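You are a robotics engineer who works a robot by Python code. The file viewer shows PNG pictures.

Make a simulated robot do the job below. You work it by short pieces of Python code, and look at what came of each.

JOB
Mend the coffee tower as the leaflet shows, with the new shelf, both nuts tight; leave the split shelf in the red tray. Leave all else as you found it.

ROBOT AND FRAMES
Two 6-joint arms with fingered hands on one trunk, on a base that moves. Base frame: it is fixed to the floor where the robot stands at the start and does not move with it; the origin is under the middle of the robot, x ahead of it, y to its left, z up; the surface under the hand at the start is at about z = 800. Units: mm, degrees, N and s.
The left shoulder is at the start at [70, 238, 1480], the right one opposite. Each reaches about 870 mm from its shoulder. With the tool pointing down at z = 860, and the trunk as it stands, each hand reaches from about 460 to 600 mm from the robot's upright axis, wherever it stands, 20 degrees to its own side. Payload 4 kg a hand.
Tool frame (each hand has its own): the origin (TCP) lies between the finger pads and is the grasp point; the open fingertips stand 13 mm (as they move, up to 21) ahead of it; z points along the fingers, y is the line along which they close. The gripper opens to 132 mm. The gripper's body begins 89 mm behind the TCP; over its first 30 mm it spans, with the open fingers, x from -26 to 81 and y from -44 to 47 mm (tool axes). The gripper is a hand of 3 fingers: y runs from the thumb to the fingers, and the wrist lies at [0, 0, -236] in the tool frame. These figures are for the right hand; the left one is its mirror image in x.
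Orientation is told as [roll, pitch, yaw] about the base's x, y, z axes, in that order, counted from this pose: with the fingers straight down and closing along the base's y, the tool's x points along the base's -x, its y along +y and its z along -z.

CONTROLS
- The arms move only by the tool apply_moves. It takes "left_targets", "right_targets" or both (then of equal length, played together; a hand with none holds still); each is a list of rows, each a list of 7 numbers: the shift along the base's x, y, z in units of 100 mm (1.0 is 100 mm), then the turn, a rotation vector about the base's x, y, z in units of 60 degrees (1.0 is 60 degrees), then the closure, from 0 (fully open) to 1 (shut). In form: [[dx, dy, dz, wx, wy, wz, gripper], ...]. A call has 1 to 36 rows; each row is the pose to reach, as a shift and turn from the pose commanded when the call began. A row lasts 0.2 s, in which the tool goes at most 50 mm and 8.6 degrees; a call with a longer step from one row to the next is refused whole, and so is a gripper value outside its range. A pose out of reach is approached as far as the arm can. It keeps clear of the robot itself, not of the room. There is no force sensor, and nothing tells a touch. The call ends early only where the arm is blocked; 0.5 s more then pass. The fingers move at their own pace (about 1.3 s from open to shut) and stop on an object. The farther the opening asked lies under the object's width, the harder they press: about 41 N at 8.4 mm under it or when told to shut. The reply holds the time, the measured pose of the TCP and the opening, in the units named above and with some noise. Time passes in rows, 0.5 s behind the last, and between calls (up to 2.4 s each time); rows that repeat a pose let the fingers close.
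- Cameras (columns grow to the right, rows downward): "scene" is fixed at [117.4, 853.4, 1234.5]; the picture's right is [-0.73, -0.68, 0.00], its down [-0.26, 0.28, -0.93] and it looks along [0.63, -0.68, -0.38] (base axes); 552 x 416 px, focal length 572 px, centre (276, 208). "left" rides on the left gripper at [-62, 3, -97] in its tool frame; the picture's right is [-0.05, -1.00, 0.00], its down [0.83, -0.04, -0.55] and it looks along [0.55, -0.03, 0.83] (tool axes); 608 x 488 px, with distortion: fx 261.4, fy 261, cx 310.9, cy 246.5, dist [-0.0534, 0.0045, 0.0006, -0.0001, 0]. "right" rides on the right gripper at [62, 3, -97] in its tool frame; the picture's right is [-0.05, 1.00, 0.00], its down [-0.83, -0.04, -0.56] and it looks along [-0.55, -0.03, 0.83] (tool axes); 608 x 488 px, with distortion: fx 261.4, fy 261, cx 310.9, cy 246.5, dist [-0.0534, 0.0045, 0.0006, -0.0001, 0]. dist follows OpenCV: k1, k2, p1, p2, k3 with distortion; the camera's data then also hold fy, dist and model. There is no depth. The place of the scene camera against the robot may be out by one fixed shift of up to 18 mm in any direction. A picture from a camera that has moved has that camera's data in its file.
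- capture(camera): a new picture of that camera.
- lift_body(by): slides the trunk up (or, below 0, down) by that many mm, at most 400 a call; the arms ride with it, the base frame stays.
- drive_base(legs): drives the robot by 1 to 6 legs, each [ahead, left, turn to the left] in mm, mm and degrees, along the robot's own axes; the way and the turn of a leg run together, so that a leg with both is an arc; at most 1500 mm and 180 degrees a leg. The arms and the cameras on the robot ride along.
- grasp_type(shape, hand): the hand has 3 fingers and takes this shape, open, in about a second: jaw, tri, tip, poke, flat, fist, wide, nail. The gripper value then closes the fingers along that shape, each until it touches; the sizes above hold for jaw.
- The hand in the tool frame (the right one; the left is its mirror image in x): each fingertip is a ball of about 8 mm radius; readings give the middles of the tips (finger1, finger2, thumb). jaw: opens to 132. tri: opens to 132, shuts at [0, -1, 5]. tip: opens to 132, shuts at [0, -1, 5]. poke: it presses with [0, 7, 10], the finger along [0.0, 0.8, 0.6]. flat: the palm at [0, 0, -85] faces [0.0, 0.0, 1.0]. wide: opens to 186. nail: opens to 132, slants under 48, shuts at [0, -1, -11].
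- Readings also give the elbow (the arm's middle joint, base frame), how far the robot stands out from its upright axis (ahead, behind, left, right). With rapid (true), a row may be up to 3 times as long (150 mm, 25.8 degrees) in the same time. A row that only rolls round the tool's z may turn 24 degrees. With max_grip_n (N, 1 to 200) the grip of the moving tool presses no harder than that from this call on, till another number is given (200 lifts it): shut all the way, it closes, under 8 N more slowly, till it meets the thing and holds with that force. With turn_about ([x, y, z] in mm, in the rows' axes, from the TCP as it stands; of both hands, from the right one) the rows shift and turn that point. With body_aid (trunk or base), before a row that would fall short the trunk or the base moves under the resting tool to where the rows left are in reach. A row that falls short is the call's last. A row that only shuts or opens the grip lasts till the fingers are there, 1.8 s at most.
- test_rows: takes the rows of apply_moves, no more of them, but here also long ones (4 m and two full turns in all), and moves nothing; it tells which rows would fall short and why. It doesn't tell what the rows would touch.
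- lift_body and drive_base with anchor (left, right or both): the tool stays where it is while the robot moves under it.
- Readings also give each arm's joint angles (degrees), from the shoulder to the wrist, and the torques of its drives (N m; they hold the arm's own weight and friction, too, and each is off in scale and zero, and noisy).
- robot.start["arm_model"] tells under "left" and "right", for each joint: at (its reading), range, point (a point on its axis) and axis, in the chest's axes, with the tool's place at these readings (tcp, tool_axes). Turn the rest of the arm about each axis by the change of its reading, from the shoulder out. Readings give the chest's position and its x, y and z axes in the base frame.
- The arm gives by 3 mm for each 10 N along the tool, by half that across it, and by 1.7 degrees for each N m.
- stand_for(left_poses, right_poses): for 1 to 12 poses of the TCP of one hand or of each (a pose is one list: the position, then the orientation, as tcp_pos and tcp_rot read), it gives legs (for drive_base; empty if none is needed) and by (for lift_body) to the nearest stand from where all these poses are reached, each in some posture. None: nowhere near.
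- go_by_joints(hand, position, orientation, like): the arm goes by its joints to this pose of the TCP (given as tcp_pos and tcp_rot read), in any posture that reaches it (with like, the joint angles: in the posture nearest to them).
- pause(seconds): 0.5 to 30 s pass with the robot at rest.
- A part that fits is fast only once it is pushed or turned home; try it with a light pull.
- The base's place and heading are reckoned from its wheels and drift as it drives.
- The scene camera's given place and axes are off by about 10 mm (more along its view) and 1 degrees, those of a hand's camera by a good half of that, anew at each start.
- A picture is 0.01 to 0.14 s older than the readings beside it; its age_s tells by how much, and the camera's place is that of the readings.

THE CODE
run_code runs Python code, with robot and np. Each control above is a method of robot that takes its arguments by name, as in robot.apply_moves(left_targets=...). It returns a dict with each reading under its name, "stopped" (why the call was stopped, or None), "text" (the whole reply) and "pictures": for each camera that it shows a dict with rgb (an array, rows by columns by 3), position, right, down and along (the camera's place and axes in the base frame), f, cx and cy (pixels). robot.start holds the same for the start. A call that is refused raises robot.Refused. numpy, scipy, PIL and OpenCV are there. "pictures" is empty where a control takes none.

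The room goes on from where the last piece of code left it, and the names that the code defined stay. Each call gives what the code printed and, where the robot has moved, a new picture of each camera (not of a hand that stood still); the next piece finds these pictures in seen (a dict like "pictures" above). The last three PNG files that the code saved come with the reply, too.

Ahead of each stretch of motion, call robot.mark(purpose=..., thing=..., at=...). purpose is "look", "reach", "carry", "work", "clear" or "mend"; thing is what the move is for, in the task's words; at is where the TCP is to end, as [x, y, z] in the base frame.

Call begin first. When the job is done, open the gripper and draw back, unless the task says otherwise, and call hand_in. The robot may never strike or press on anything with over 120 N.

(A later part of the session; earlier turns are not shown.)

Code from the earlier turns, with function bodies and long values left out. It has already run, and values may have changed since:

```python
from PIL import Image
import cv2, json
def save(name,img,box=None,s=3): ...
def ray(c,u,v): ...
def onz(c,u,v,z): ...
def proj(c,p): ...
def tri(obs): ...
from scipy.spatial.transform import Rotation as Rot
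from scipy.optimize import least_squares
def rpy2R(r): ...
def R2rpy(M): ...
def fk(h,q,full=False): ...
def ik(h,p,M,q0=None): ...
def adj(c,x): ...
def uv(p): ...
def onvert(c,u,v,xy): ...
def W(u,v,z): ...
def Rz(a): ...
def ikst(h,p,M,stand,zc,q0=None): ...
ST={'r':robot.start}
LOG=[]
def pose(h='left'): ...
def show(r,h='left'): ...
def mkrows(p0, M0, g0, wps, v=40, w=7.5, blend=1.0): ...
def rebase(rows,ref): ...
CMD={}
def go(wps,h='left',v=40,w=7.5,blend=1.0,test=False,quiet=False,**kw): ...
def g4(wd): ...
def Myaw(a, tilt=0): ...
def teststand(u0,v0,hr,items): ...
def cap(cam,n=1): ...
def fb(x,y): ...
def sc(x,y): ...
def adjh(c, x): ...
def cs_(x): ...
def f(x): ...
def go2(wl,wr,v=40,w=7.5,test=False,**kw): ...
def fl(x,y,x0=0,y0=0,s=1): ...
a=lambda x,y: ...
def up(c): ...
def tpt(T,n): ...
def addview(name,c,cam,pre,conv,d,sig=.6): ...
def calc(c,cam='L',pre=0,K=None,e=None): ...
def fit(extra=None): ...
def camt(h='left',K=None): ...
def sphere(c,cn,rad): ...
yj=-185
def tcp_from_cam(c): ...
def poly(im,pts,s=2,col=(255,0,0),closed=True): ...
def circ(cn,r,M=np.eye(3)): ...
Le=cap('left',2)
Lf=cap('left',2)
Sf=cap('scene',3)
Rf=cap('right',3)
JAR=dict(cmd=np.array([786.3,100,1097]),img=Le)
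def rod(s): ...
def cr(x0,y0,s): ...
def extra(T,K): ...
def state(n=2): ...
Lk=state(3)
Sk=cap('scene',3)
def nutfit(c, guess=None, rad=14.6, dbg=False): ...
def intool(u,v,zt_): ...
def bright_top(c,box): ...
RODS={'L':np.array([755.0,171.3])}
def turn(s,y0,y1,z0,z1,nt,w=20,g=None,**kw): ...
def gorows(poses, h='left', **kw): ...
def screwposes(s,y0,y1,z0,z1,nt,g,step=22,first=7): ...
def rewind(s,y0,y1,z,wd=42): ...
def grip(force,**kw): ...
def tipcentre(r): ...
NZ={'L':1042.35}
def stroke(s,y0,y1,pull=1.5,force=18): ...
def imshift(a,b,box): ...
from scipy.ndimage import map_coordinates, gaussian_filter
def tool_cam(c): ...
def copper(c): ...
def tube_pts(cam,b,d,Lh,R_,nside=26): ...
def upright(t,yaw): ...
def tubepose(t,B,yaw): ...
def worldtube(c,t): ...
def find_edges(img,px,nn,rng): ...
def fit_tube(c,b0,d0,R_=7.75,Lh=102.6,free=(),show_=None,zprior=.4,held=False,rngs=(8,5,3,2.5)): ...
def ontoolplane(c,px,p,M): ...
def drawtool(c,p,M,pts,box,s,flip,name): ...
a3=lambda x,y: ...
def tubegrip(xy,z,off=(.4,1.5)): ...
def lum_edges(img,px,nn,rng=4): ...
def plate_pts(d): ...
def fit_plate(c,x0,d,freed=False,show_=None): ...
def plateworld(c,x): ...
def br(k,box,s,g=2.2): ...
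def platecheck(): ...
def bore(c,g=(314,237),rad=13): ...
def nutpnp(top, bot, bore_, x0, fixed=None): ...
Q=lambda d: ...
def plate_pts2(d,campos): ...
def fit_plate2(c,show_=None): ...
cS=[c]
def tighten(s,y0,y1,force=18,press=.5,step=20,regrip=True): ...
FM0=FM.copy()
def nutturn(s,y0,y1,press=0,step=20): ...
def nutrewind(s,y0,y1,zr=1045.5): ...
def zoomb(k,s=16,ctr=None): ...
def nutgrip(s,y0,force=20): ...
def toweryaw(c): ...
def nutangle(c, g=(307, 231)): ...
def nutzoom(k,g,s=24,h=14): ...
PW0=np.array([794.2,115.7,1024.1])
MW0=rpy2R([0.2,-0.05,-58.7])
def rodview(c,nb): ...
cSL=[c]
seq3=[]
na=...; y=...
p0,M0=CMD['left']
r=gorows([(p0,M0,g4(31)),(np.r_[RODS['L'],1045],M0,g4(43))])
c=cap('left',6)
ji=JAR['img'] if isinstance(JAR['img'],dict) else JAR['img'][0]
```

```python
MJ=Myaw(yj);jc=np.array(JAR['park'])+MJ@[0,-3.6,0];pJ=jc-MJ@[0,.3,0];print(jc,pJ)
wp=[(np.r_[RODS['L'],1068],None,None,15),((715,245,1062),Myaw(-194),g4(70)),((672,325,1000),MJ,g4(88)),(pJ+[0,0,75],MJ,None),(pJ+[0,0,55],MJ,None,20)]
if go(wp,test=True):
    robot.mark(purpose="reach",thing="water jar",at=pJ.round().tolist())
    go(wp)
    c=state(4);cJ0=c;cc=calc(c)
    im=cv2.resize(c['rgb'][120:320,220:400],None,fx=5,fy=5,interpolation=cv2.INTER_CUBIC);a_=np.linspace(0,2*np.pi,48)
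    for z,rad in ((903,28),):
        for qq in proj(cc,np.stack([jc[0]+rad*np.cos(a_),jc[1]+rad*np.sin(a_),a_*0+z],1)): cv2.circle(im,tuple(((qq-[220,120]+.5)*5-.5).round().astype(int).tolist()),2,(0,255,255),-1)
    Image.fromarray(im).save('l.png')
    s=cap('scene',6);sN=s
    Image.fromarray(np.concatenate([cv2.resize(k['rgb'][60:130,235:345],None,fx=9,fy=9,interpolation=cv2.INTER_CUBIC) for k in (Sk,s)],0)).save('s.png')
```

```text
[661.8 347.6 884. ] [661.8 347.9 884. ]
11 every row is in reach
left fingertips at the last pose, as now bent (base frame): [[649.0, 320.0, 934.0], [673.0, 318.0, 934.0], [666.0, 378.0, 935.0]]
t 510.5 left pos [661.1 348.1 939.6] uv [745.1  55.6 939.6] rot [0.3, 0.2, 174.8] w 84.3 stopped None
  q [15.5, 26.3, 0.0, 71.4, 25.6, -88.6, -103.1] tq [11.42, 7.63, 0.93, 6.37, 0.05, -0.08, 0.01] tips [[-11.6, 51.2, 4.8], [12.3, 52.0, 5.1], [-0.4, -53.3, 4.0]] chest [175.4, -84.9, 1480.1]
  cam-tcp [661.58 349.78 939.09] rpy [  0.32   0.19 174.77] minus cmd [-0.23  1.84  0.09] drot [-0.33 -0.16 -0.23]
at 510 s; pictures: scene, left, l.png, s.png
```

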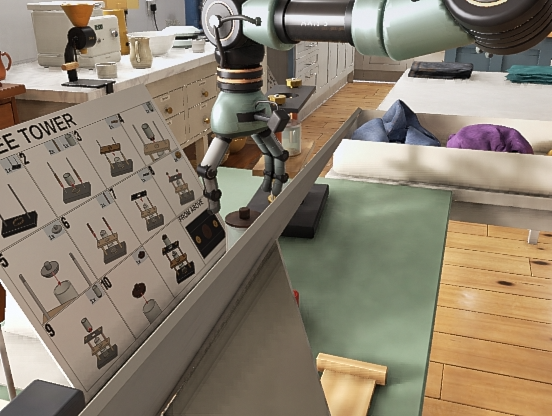

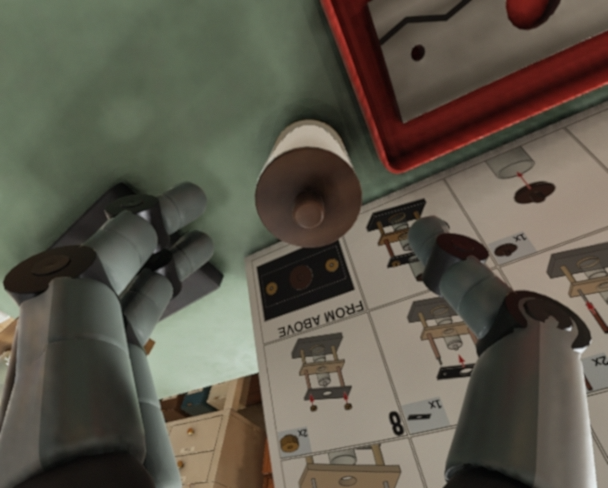

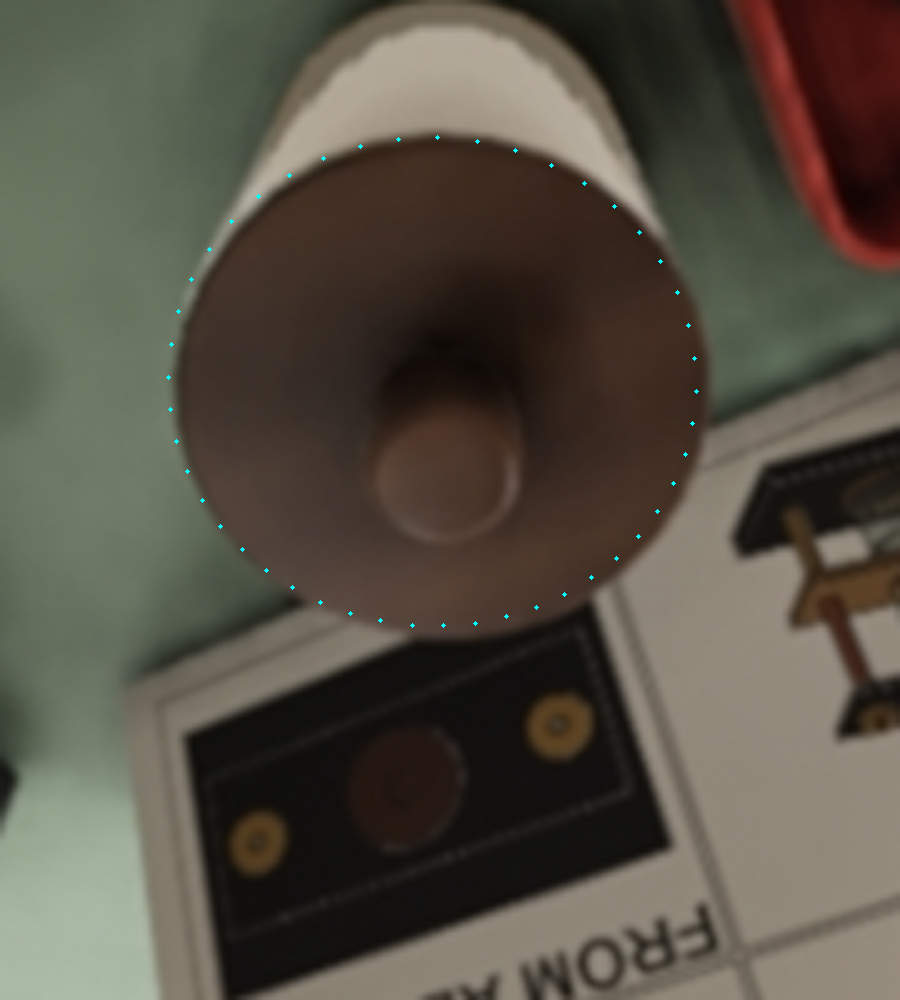

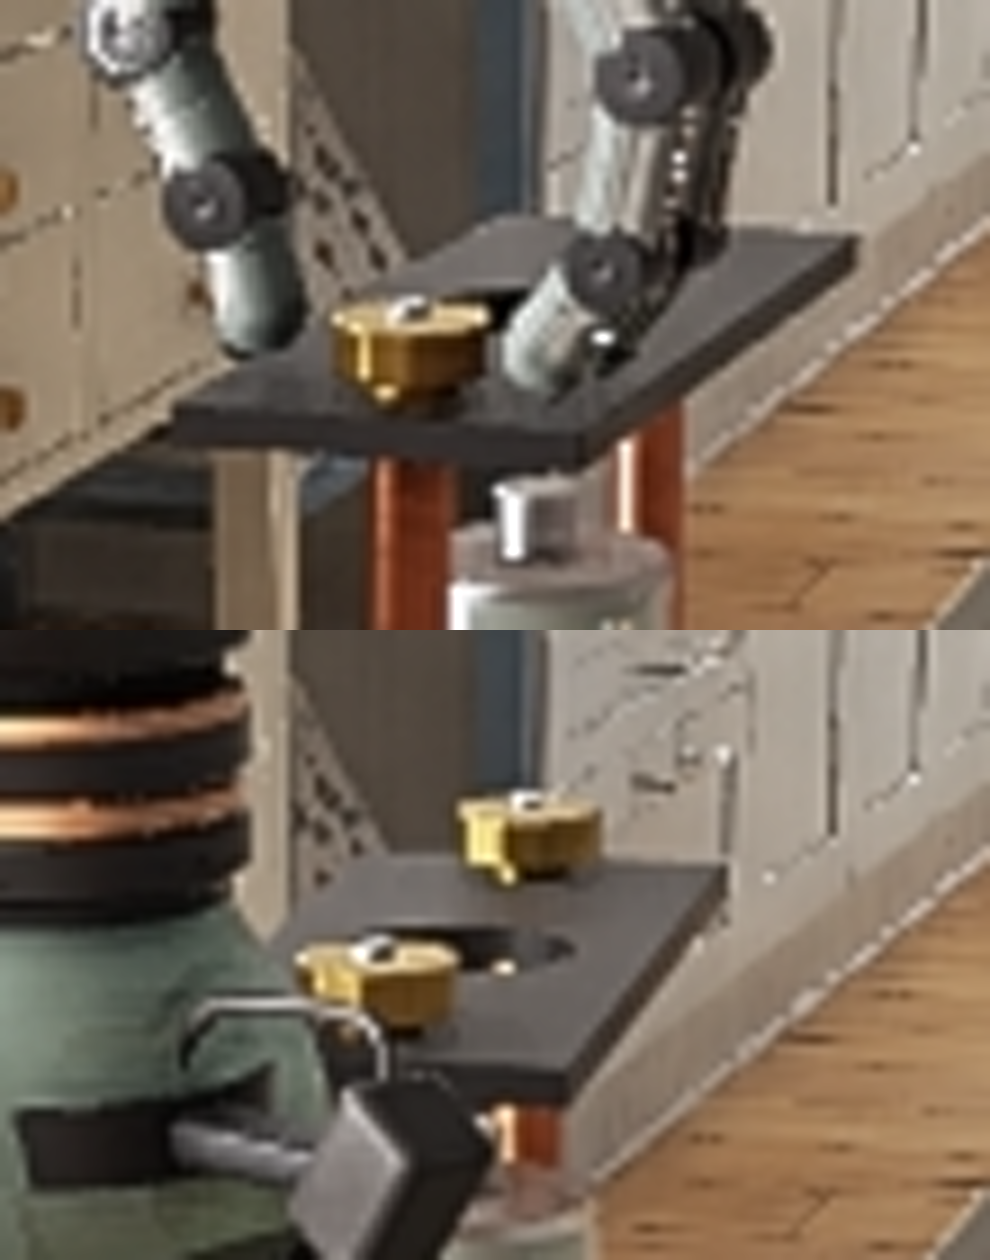

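```python
pJ=pJ+[.3,.3,0]
go([(pJ,MJ,g4(80),16)],blend=.7)
r=gorows([(pJ,MJ,g4(62)),(pJ,MJ,1.0),(pJ,MJ,1.0)],max_grip_n=14);show(r);print(tipcentre(r))
c=state(4);cJ1=c
Image.fromarray(np.concatenate([cv2.resize(k['rgb'][120:330,210:430],None,fx=3,fy=3,interpolation=cv2.INTER_CUBIC) for k in (Lf,c)],1)).save('l.png')
print(imshift(Lf,c,(270,225,370,310)))
```

```text
t 511.9 left pos [663.2 348.4 883. ] uv [747.1  55.1 883. ] rot [0.3, 0.2, 174.8] w 78.3 stopped None
  q [18.3, 22.9, 0.0, 58.4, 22.5, -78.9, -107.0] tq [11.99, 6.83, 0.97, 6.34, 0.06, -0.06, 0.02] tips [[-11.8, 47.0, 5.3], [12.2, 48.2, 4.6], [0.5, -49.3, 4.1]] chest [175.5, -84.8, 1480.1]
t 513.8 left pos [662.8 348.9 882.9] uv [747.   55.7 882.9] rot [0.3, 0.2, 174.8] w 49.5 stopped None
  q [18.2, 23.0, 0.0, 58.5, 22.5, -78.9, -107.0] tq [12.42, 7.0, 0.99, 5.89, 0.08, 0.03, -0.02] tips [[-11.7, 31.9, 5.3], [12.1, 34.3, 5.7], [-0.7, -33.3, 3.6]] chest [175.4, -84.8, 1480.1]
(array([3.4, 0.9]), np.float64(34.47710098799675))
  cam-tcp [662.23 349.59 884.45] rpy [  0.36   0.15 174.94] minus cmd [0.11 1.35 0.45] drot [-0.37 -0.12 -0.06]
[-13.760000228881836, 4.820000171661377]
at 514 s; pictures: scene, left, l.png
```

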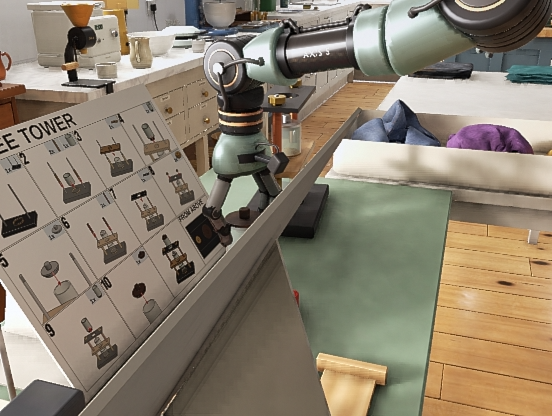

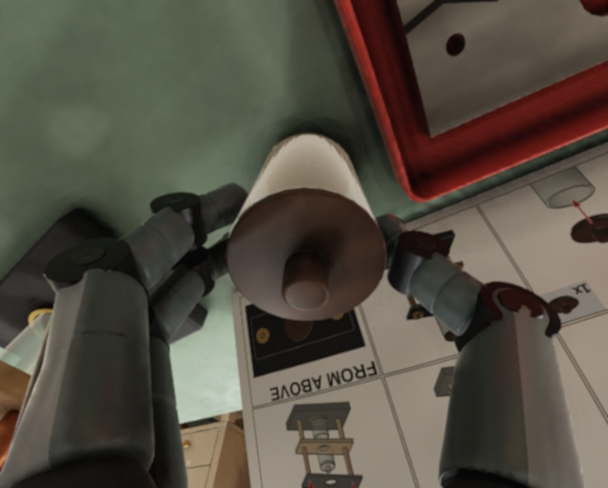

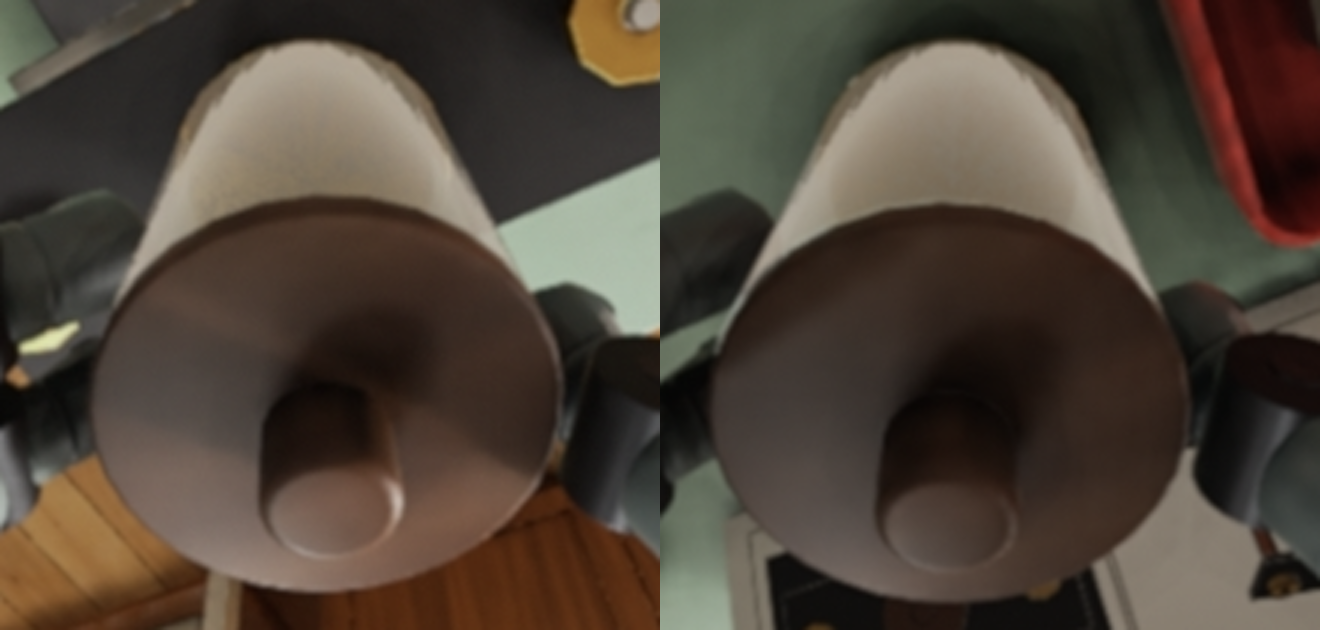

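```python
robot.mark(purpose="carry",thing="water jar",at=[794,116,1097])
go([(pJ+[0,0,8],None,None,6),(pJ+[-4,-8,45],None,None,20)])
c=state(6);cJ2=c
def gen_edges(img,px,nn,rng=3):
    g=gaussian_filter(img.astype(float),(.5,.5,0));s=np.arange(-rng,rng+.01,.25);q=px[:,None,:]+s[None,:,None]*nn[:,None,:]
    v=np.stack([map_coordinates(g[...,k],[q[...,1],q[...,0]],order=1,mode='nearest') for k in range(3)],-1)
    gr=np.linalg.norm(np.gradient(v,axis=1),axis=2)*4;i=gr.argmax(1);ok=(gr.max(1)>8)&(i>1)&(i<len(s)-2)
    return px+s[i][:,None]*nn,ok
def fit_jar(c,x0,free=False,show_=None):
    cam=camt();x=np.array(x0,float) # lid centre xyz, foot centre xy, Rlid, Rfoot, H
    aL=np.radians(np.linspace(-105,105,44));aF=np.radians(np.linspace(125,235,24))
    def geo(x):
        ax=np.r_[x[3:5]-x[:2],x[7]];ax/=np.linalg.norm(ax);e1=np.cross([0,1.,0],ax);e1/=np.linalg.norm(e1);e2=np.cross(ax,e1)
        N=np.r_[np.cos(aL),np.cos(aF)][:,None]*e1+np.r_[np.sin(aL),np.sin(aF)][:,None]*e2
        C=np.r_[np.tile(x[:3],(44,1)),np.tile([x[3],x[4],x[2]+x[7]],(24,1))];R=np.r_[np.full(44,x[5]),np.full(24,x[6])]
        return C+N*R[:,None],N,np.cross(ax,N)
    for rng in (7,4,2.5,2):
        P,N,T=geo(x);px=proj(cam,P);tt=proj(cam,P+T*.3)-px;tt/=np.linalg.norm(tt,axis=1)[:,None]
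        nn=proj(cam,P+N*.3)-px;nn-=tt*(nn*tt).sum(1)[:,None];nn/=np.linalg.norm(nn,axis=1)[:,None]
        E,ok=gen_edges(c['rgb'],px,nn,rng)
        def f_(y):
            r=((proj(cam,geo(y)[0])-E)*nn).sum(1)[ok]/.5
            pr=[(y[5]-x0[5])/.01,(y[6]-x0[6])/.01,(y[7]-x0[7])/.01] if not free else [(y[5]-x0[5])/1,(y[6]-x0[6])/1.5,(y[7]-x0[7])/2,(y[3]-y[0])/.3,(y[4]-y[1])/.5,(y[0]-x0[0])/.7]
            return np.r_[np.sign(r)*np.sqrt(np.log1p(r*r)),pr]
        x=least_squares(f_,x).x
    res=((proj(cam,geo(x)[0])-E)*nn).sum(1)[ok]
    with np.printoptions(precision=2): print('jar',x,'inl',(abs(res)<.8).sum(),'/',ok.sum())
    if show_:
        im=cv2.resize(c['rgb'][120:330,210:410],None,fx=4,fy=4,interpolation=cv2.INTER_CUBIC)
        for qq in proj(cam,geo(x)[0]): cv2.circle(im,tuple(((qq-[210,120]+.5)*4-.5).round().astype(int).tolist()),2,(0,255,255),-1)
        Image.fromarray(im).save(show_)
    return x
xJ1=fit_jar(cJ1,[.5,.9,-21,.5,.5,28.3,28,92],True,'f.png')
xJ2=fit_jar(cJ2,xJ1,False,'g.png')
x0=xJ1.copy();x0[[1,4]]-=4.3;x0[2]+=1.5
xJf=fit_jar(Lf,x0,False,'h.png');xJe=fit_jar(Le,xJf)
```

```text
t 515.4 left pos [660.5 341.8 928.5] uv [742.   50.1 928.5] rot [0.2, 0.2, 174.8] w 49.4 stopped None
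  q [14.7, 25.2, 0.0, 71.4, 24.5, -87.6, -102.7] tq [12.57, 7.69, 1.1, 6.59, 0.09, -0.14, -0.03] tips [[-11.7, 31.9, 5.3], [12.1, 34.3, 5.7], [-0.7, -33.3, 3.6]] chest [175.6, -84.6, 1480.1]
  cam-tcp [659.74 340.77 928.66] rpy [  0.33   0.16 174.87] minus cmd [ 1.63  0.53 -0.34] drot [-0.34 -0.13 -0.13]
jar [  1.08   1.44 -19.7    1.22   1.    27.99  29.34  88.41] inl 59 / 63
jar [  0.33   0.86 -19.71   1.87   2.42  27.99  29.34  88.41] inl 48 / 55
jar [ -0.33  -3.28 -18.28   1.23  -2.72  27.99  29.34  88.41] inl 57 / 66
jar [ -0.44  -3.17 -18.45   1.16  -2.58  27.98  29.34  88.41] inl 55 / 66
at 515 s; pictures: scene, left, f.png, g.png, h.png
```

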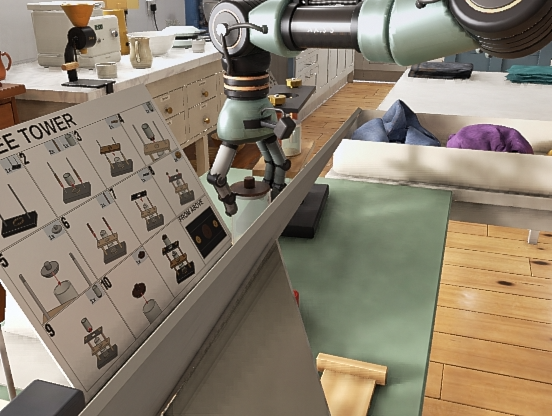

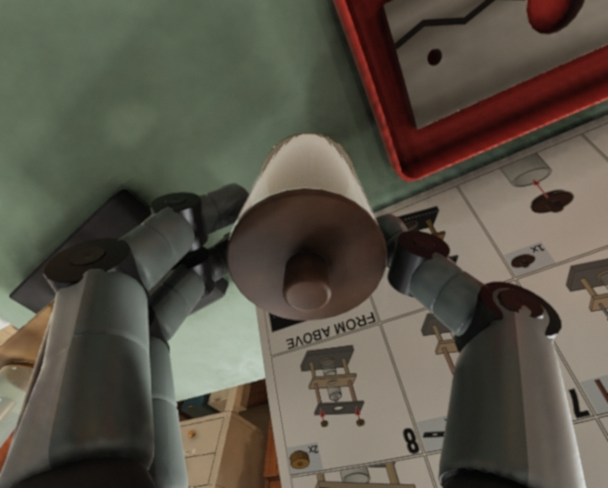

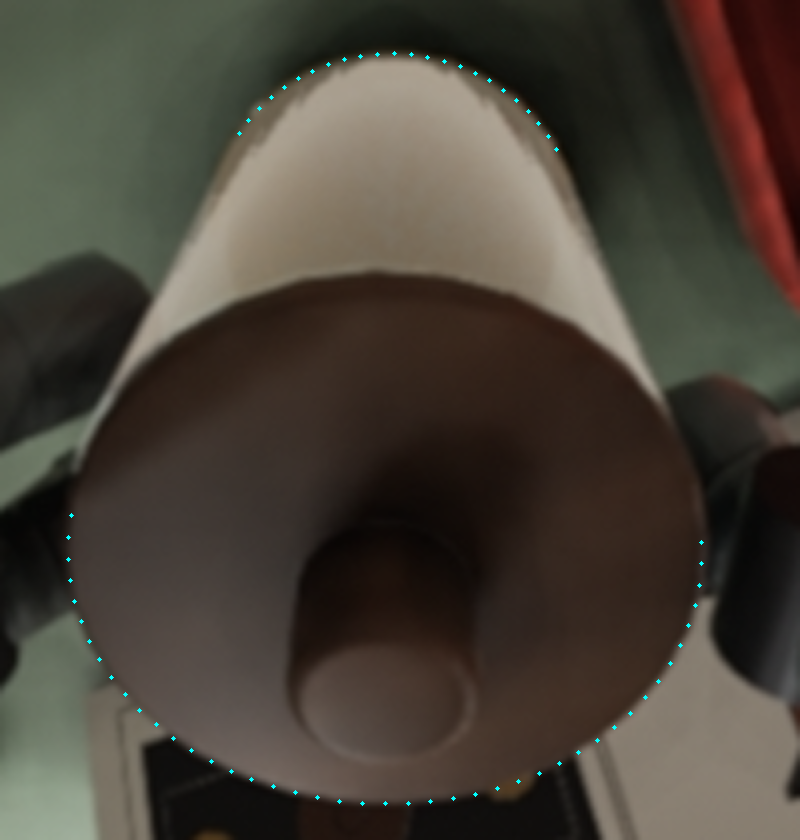

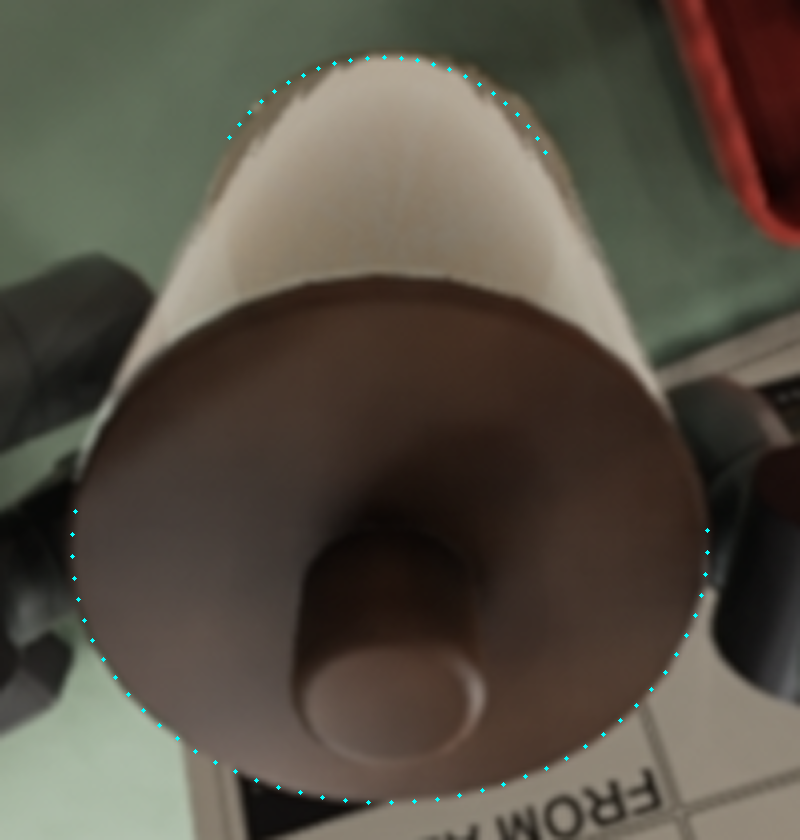

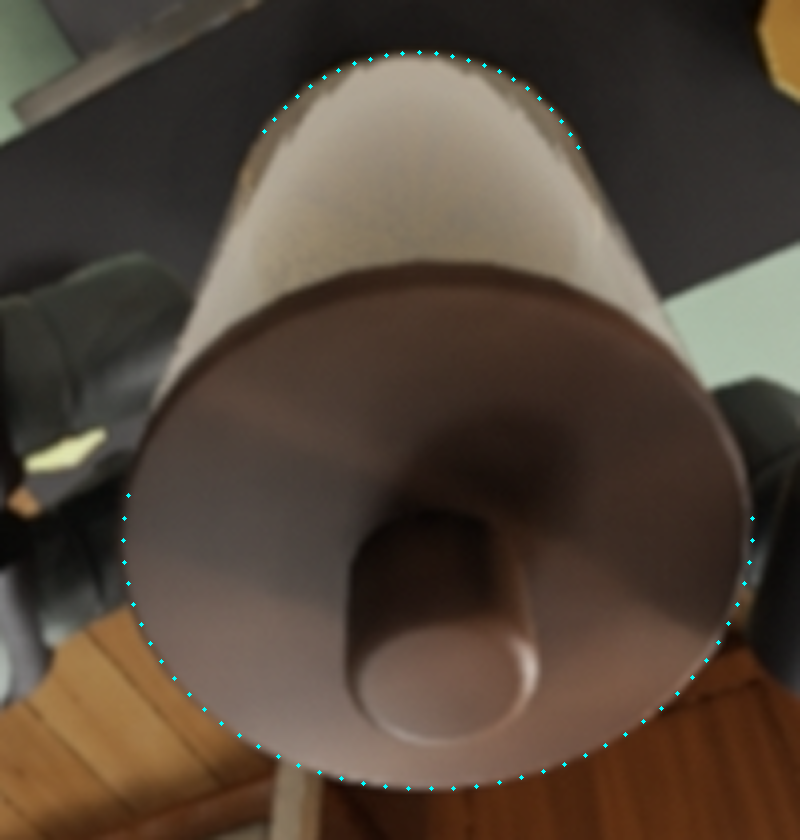

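```python
for k,x_ in((Le,xJe),(Lf,xJf)):
    p,M=tcp_from_cam(k);print('foot as found',p+M@[x_[3],x_[4],x_[2]+x_[7]])
pHj=np.r_[PW0[:2]-[.3,.9],1117.5]-MJ@[1.0,1.3,0];print(pHj)
def clearance(wp):
    p0,M0=CMD['left'];rows=mkrows(p0,M0,1.0,wp);a_=np.linspace(0,2*np.pi,36)
    P=np.concatenate([np.stack([1+r_*np.cos(a_),1.3+r_*np.sin(a_),a_*0+z],1) for r_,z in((22,85),(11,85),(29.5,72),(29.5,68),(28,50),(28,30),(28,10))])
    prev=np.zeros(6);out=[]
    for row in rows:
        for f_ in(.25,.5,.75,1):
            q_=prev+(np.array(row[:6])-prev)*f_;p=p0+q_[:3]*100;M=Rot.from_rotvec(np.radians(q_[3:]*60)).as_matrix()@M0
            Q=(P@M.T+p-PW0)@MW0
            box=lambda c_,h_:np.linalg.norm(np.maximum(np.abs(Q-c_)-h_,0),axis=1).min()
            d=min(box([0,0,3.5],[102,40,3.5]),box([78,0,-8],[15,15,9.5]),box([-78,0,-8],[15,15,9.5]),box([0,0,115],[102,40,6]),box([78,0,100],[8,8,100]))
        out.append((p.round().tolist(),round(d,1)));prev=np.array(row[:6])
    return out
wp=[((640,255,1015),Myaw(yj,5),None),((660,150,1108),Myaw(yj,20),None),((742,112,1126),Myaw(yj,12),None),(pHj+[-6,0,2],MJ,None,25),(pHj,MJ,None,8)]
go(wp,test=True,v=35,w=6)
for o in clearance(wp): print(o)
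```

```text
foot as found [ 786.9  101.1 1027.7]
foot as found [ 786.3  101.2 1049.4]
[ 793.   116.2 1117.5]
15 every row is in reach
left fingertips at the last pose, as now bent (base frame): [[779.0, 84.0, 1112.0], [803.0, 81.0, 1113.0], [797.0, 149.0, 1113.0]]
([657.0, 333.0, 936.0], np.float64(125.5))
([653.0, 314.0, 955.0], np.float64(110.0))
([647.0, 287.0, 982.0], np.float64(87.9))
([643.0, 260.0, 1009.0], np.float64(69.8))
([645.0, 232.0, 1035.0], np.float64(47.8))
([650.0, 204.0, 1061.0], np.float64(22.3))
([656.0, 175.0, 1086.0], np.float64(3.6))
([671.0, 151.0, 1105.0], np.float64(6.9))
([699.0, 132.0, 1117.0], np.float64(11.1))
([731.0, 119.0, 1122.0], np.float64(12.1))
([759.0, 114.0, 1123.0], np.float64(12.2))
([780.0, 115.0, 1120.0], np.float64(10.5))
([791.0, 116.0, 1118.0], np.float64(9.1))
([793.0, 116.0, 1118.0], np.float64(8.3))
at 515 s; pictures: scene
```

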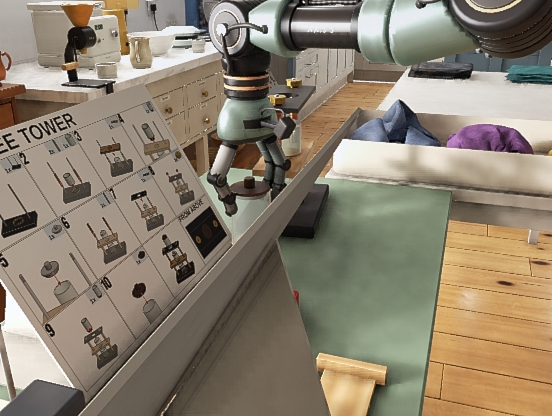

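```python
for A,B,C in [(((625,262,1020),6),((630,160,1108),22),((720,112,1132),16)),(((620,262,1020),7),((625,165,1112),24),((715,112,1135),18)),(((615,255,1010),5),((625,140,1095),20),((705,105,1128),17))]:
    wp=[(A[0],Myaw(yj,A[1]),None),(B[0],Myaw(yj,B[1]),None),(C[0],Myaw(yj,C[1]),None),(pHj+[-10,0,4],Myaw(yj,1),None,25),(pHj,MJ,None,8)]
    go(wp,test=True,v=35,w=6);print([float(o[1]) for o in clearance(wp)])
```

```text
17 every row is in reach
left fingertips at the last pose, as now bent (base frame): [[779.0, 84.0, 1112.0], [803.0, 81.0, 1113.0], [797.0, 149.0, 1113.0]]
[126.9, 115.2, 98.0, 84.8, 68.9, 45.3, 27.6, 23.9, 22.8, 21.1, 19.7, 16.4, 13.2, 10.8, 9.1, 8.3]
17 every row is in reach
left fingertips at the last pose, as now bent (base frame): [[779.0, 84.0, 1112.0], [803.0, 81.0, 1113.0], [797.0, 149.0, 1113.0]]
[127.0, 115.3, 98.6, 86.7, 71.5, 46.0, 30.9, 26.5, 26.7, 25.2, 22.6, 17.7, 13.8, 11.0, 9.1, 8.3]
17 every row is in reach
left fingertips at the last pose, as now bent (base frame): [[779.0, 84.0, 1112.0], [803.0, 81.0, 1113.0], [797.0, 149.0, 1113.0]]
[126.6, 114.4, 96.6, 82.9, 70.9, 51.2, 37.3, 35.8, 28.7, 21.2, 18.4, 14.2, 12.4, 10.8, 9.2, 8.3]
at 515 s; pictures: scene
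```

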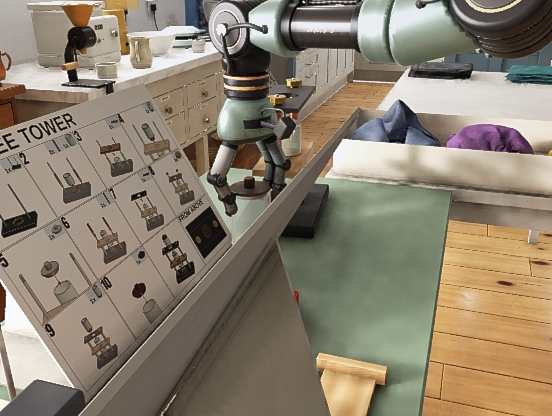

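```python
go(wp,v=35,w=6)
c=state(6);cJ3=c;xJ3=fit_jar(c,xJ2,False,'g.png')
FM=FM0.copy();cv2.fillPoly(FM,[np.array([(225,260),(262,150),(290,126),(325,126),(355,150),(392,260)])],1)
t_,R_=fit_plate2(c,'f.png');p,M=tcp_from_cam(c)
print('hole',p+M@t_,'foot',p+M@[xJ3[3],xJ3[4],xJ3[2]+xJ3[7]])
PW1,MW1=PW0,MW0;PW0,MW0=np.array([786.0,99.8,1024.1]),rpy2R([0.3,-0.3,-66.1])
t0_,R0_=fit_plate2(Lf);p,M=tcp_from_cam(Lf);print('as found: hole',p+M@t0_,'foot',p+M@[xJf[3],xJf[4],xJf[2]+xJf[7]]);PW0,MW0=PW1,MW1
s=cap('scene',6);rr=cap('right',6)
Image.fromarray(np.concatenate([cv2.resize(s['rgb'][50:130,245:335],None,fx=8,fy=8,interpolation=cv2.INTER_CUBIC),cv2.resize(up(rr)[110:190,160:250],None,fx=8,fy=8,interpolation=cv2.INTER_CUBIC)],1)).save('u.png')
```

```text
t 519.3 left pos [ 792.4  115.2 1117.2] uv [ 772.6 -210.3 1117.2] rot [0.3, 0.4, 175.0] w 49.4 stopped None
  q [43.5, -3.9, 0.0, 67.9, -2.7, -111.0, -93.0] tq [18.41, -0.33, 0.85, 6.82, 0.08, 0.04, -0.03] tips [[-11.7, 31.9, 5.3], [12.1, 34.3, 5.7], [-0.7, -33.3, 3.6]] chest [176.1, -85.4, 1478.9]
  cam-tcp [ 793.44  115.75 1118.25] rpy [  0.4    0.34 174.99] minus cmd [ 0.42 -0.43  0.75] drot [-0.43 -0.3  -0.01]
jar [  0.74   0.77 -19.87   0.75   1.12  27.99  29.34  88.41] inl 58 / 66
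plate d [ 1.72  1.52  0.52 -0.06  0.05  0.01] inl 80 / 83 holes(tool) L [-44.37 -62.17  94.13] R [48.22 63.87 95.21]
hole [ 795.8  114.  1023.6] foot [ 794.5  114.1 1049.7]
plate d [ 1.39  1.27  1.92  0.42 -0.07  0.08] inl 82 / 86 holes(tool) L [-35.31 -68.61  96.8 ] R [40.08 68.42 97.9 ]
as found: hole [ 787.3   98.4 1022.2] foot [ 786.3  101.2 1049.4]
at 519 s; pictures: scene, left, g.png, f.png, u.png
```

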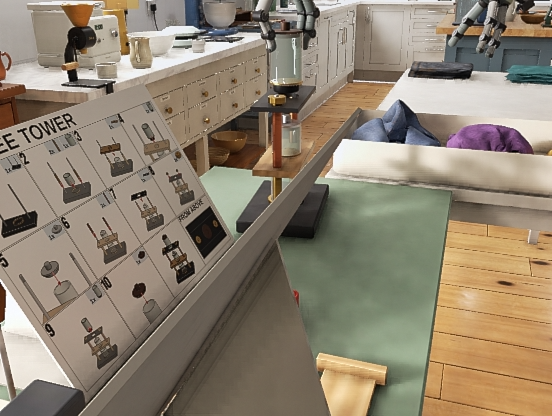

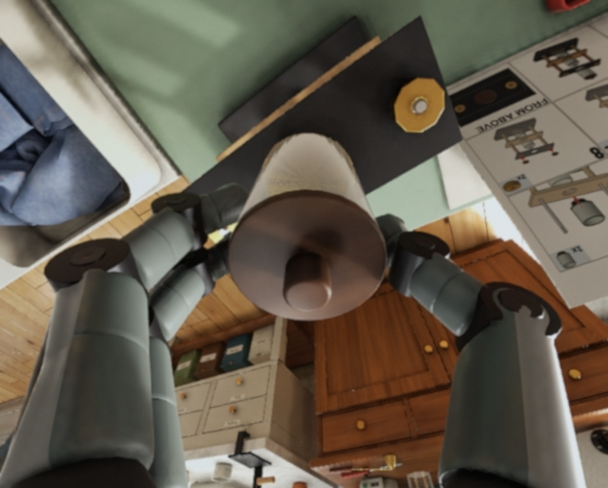

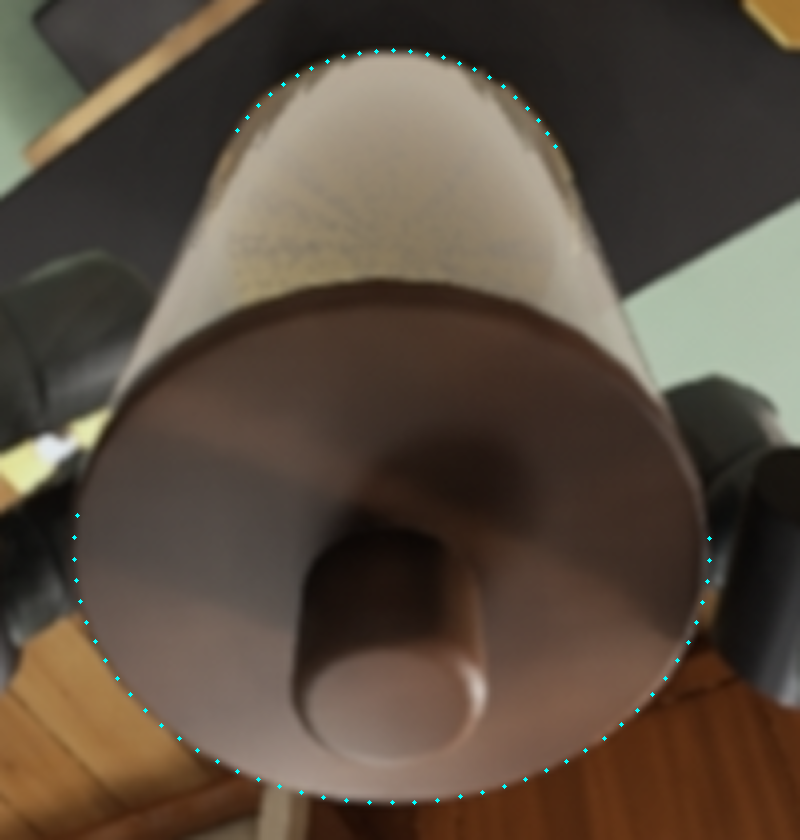

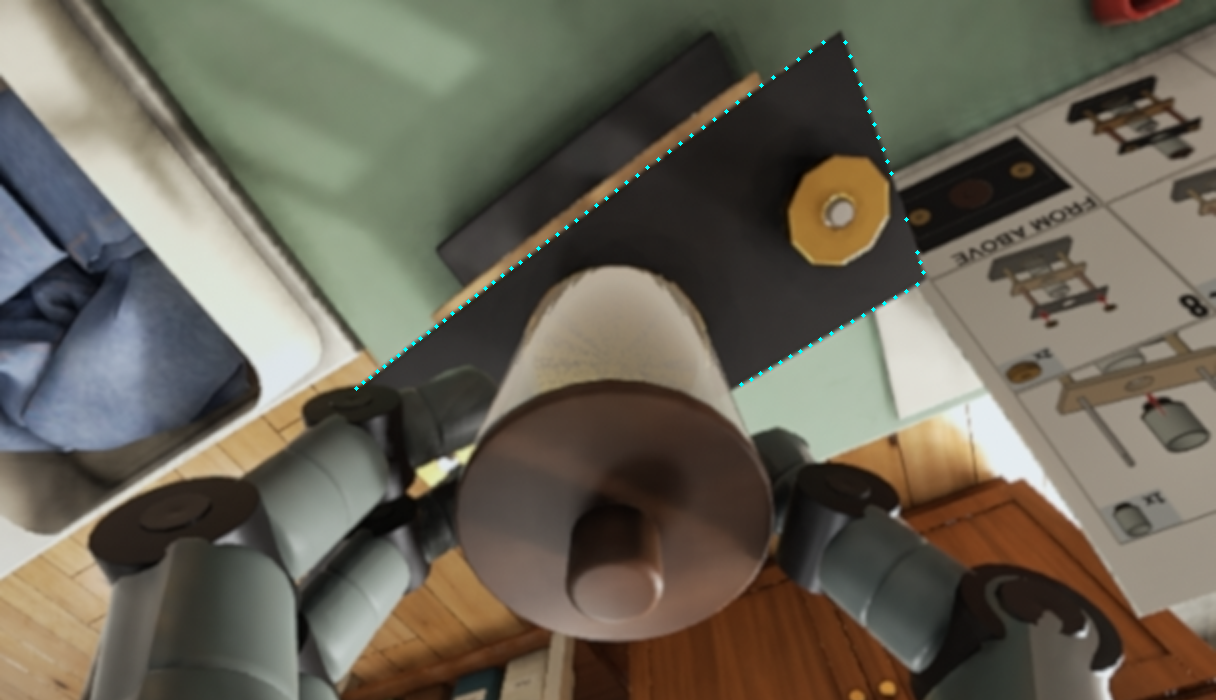

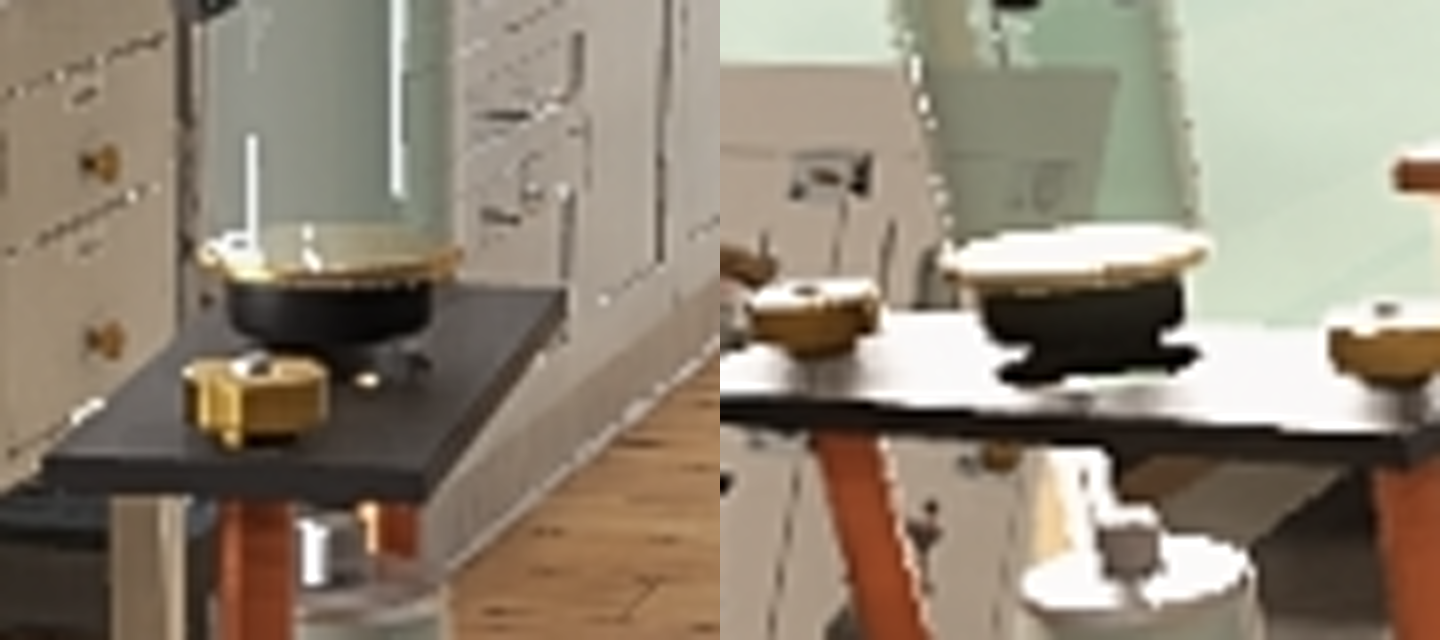

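```python
pa,Ma=CMD['left'];pb=pa+[1.1,.2,0]
go([(pb+[0,0,-5],None,None,4),(np.r_[pb[:2],1100],None,None,4)],blend=.5)
c=state(4);xJ4=fit_jar(c,xJ3);t_,R_=fit_plate2(c);p,M=tcp_from_cam(c);print('hole',p+M@t_,'foot',p+M@[xJ4[3],xJ4[4],xJ4[2]+xJ4[7]])
def sideviews():
    s=cap('scene',6);rr=cap('right',6)
    Image.fromarray(np.concatenate([cv2.resize(s['rgb'][50:130,245:335],None,fx=8,fy=8,interpolation=cv2.INTER_CUBIC),cv2.resize(up(rr)[110:190,160:250],None,fx=8,fy=8,interpolation=cv2.INTER_CUBIC)],1)).save('u.png');return s,rr
_=sideviews()
```

```text
t 520.9 left pos [ 795.2  116.2 1098.5] uv [ 775.6 -210.5 1098.5] rot [0.3, 0.3, 175.0] w 49.4 stopped None
  q [42.8, -3.8, 0.0, 65.7, -2.6, -108.2, -93.0] tq [18.2, -1.13, 0.94, 6.75, -0.01, 0.05, 0.03] tips [[-11.7, 31.9, 5.3], [12.1, 34.3, 5.7], [-0.7, -33.3, 3.6]] chest [176.1, -85.3, 1478.9]
  cam-tcp [ 793.75  116.95 1099.69] rpy [  0.39   0.28 175.06] minus cmd [-0.37  0.57 -0.31] drot [-0.41 -0.25  0.06]
jar [  0.67   0.78 -19.84   0.9    1.09  27.99  29.34  88.41] inl 56 / 65
plate d [ 0.39  1.31  0.66 -0.19 -0.04 -0.09] inl 79 / 80 holes(tool) L [-45.75 -61.    75.85] R [46.9  65.   76.67]
hole [ 794.5  114.4 1023.4] foot [ 794.9  115.3 1031.1]
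at 521 s; pictures: scene, left, u.png
```

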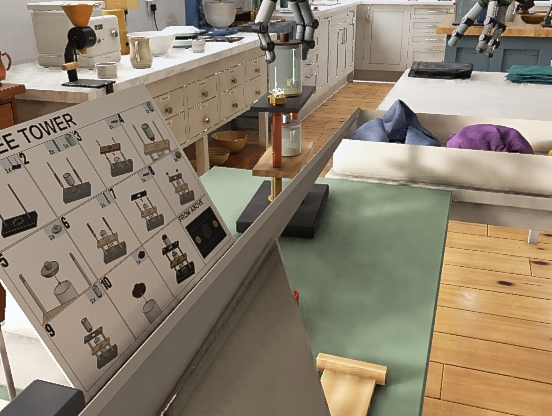

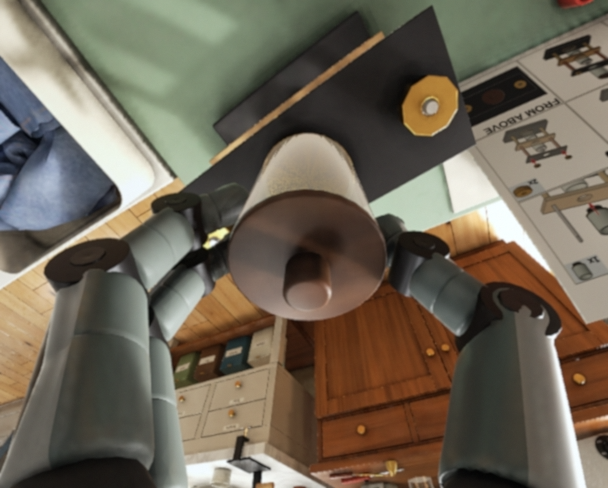

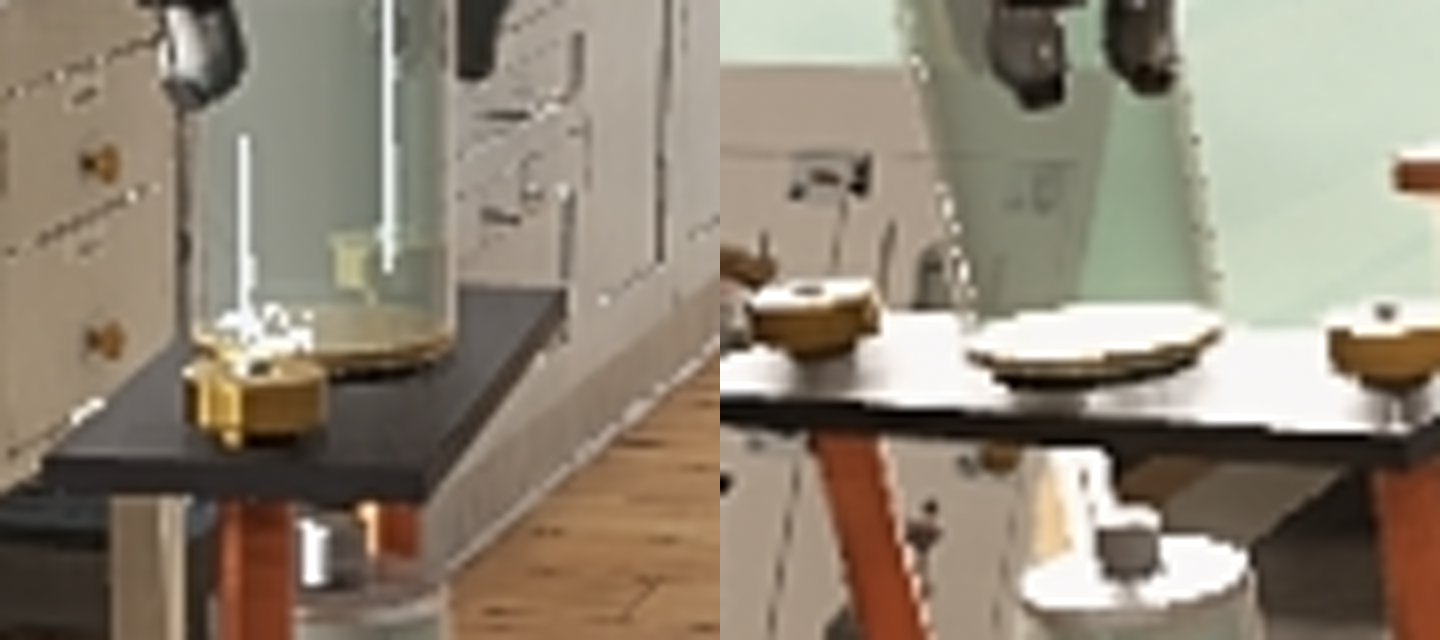

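```python
pa,Ma=CMD['left']
go([(np.r_[pa[:2],1095.3],None,None,2)],blend=.3)
c=state(4);xJ5=fit_jar(c,xJ4);t_,R_=fit_plate2(c);p,M=tcp_from_cam(c);print('hole',p+M@t_,'foot',p+M@[xJ5[3],xJ5[4],xJ5[2]+xJ5[7]])
_=sideviews()
```

```text
t 521.9 left pos [ 795.1  116.1 1095.8] uv [ 775.4 -210.6 1095.8] rot [0.3, 0.4, 175.0] w 49.4 stopped None
  q [42.7, -3.7, 0.0, 65.3, -2.5, -107.6, -93.0] tq [18.03, -1.1, 0.9, 6.6, -0.01, 0.13, 0.01] tips [[-11.7, 31.9, 5.3], [12.1, 34.3, 5.7], [-0.7, -33.3, 3.6]] chest [175.8, -85.4, 1478.9]
  cam-tcp [ 794.8   117.12 1095.92] rpy [  0.32   0.49 175.04] minus cmd [0.68 0.74 0.62] drot [-0.36 -0.46  0.04]
jar [  0.55   0.77 -19.92   1.08   1.11  27.99  29.34  88.41] inl 54 / 63
plate d [ 1.58  1.03  0.71 -0.05  0.04 -0.05] inl 73 / 74 holes(tool) L [-45.81 -60.91  71.94] R [46.8  65.12 73.12]
hole [ 795.7  114.5 1023.4] foot [ 796.3  115.5 1027.4]
at 522 s; pictures: scene, left, u.png
```

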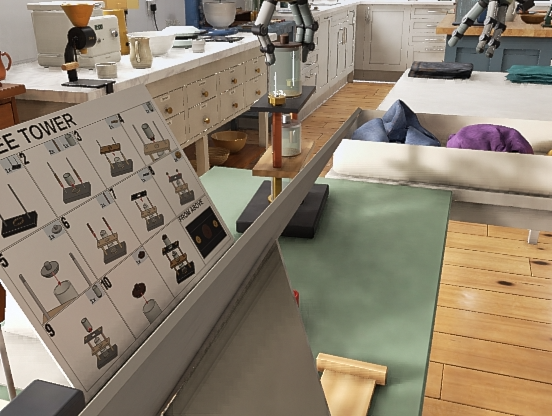

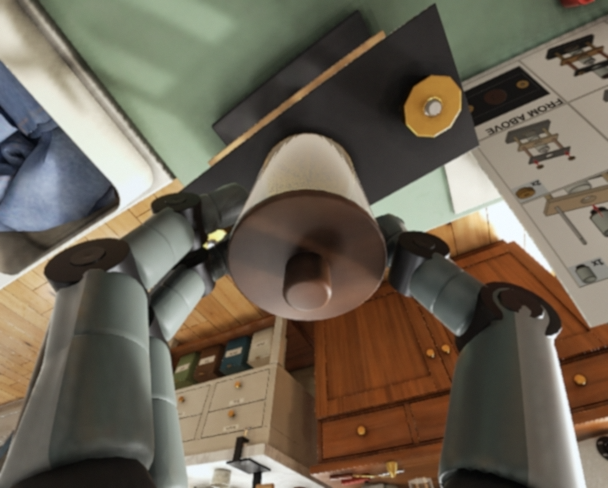

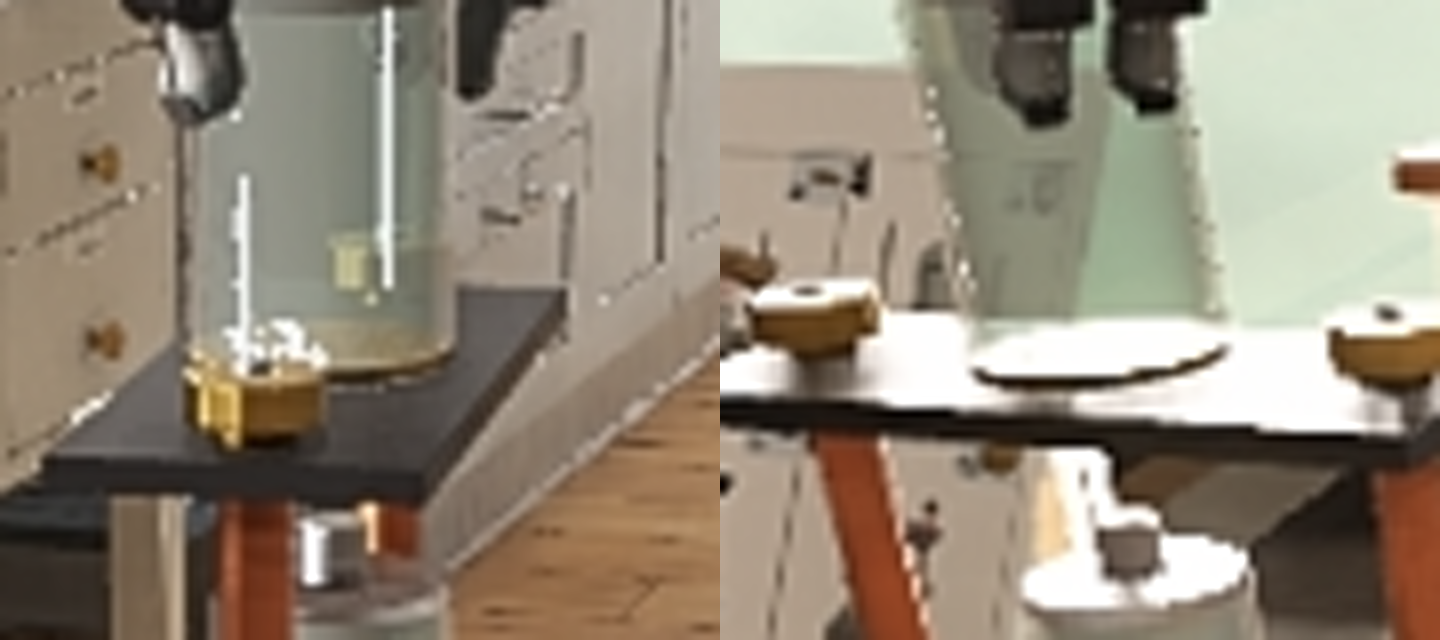

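```python
p0,M0=CMD['left'];bk=-M0[:,0];bk[2]=0
w1=[(p0,M0,g4(60))];w2=[(p0,M0,g4(96)),(p0+bk*2+[0,0,3],M0,None,5),(p0+bk*55+[0,0,10],Myaw(yj,8),None,22),(p0+bk*120+[0,0,6],Myaw(yj,18),g4(125),32),(np.array([605,140,1085]),Myaw(yj,24),0.,32)]
if go(w1+w2,test=True,w=5):
    robot.mark(purpose="clear",thing="water jar",at=[605,140,1085])
    go(w1,blend=.3,quiet=True);go(w2,w=5,blend=.7)
    c=cap('left',6);s=cap('scene',6);rr=cap('right',6)
    save('l.png',up(c),None,2)
    Image.fromarray(np.concatenate([cv2.resize(s['rgb'][20:250,215:365],None,fx=4,fy=4,interpolation=cv2.INTER_CUBIC),cv2.resize(up(rr)[70:300,140:310],None,fx=4,fy=4,interpolation=cv2.INTER_CUBIC)],1)).save('u.png')
    s0=robot.start['pictures']['scene']
    Image.fromarray(np.concatenate([cv2.resize(k['rgb'],None,fx=1.6,fy=1.6,interpolation=cv2.INTER_CUBIC) for k in (s0,s)],0)).save('s.png')
```

```text
14 every row is in reach
left fingertips at the last pose, as now bent (base frame): [[594.0, 108.0, 1076.0], [616.0, 105.0, 1085.0], [611.0, 173.0, 1081.0]]
t 527.4 left pos [ 602.9  141.9 1084.4] uv [ 609.5 -110.3 1084.4] rot [0.4, 24.1, 175.1] w 131.9 stopped None
  q [-9.0, 0.5, 0.0, 131.1, 2.8, -98.0, -93.5] tq [6.48, 0.97, 0.94, 6.36, 0.21, 0.42, 0.03] tips [[-12.2, 73.2, 4.8], [12.5, 74.4, 5.4], [-0.2, -76.3, 3.2]] chest [173.7, -85.8, 1478.1]
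at 527 s; pictures: scene, left, l.png, u.png, s.png
```

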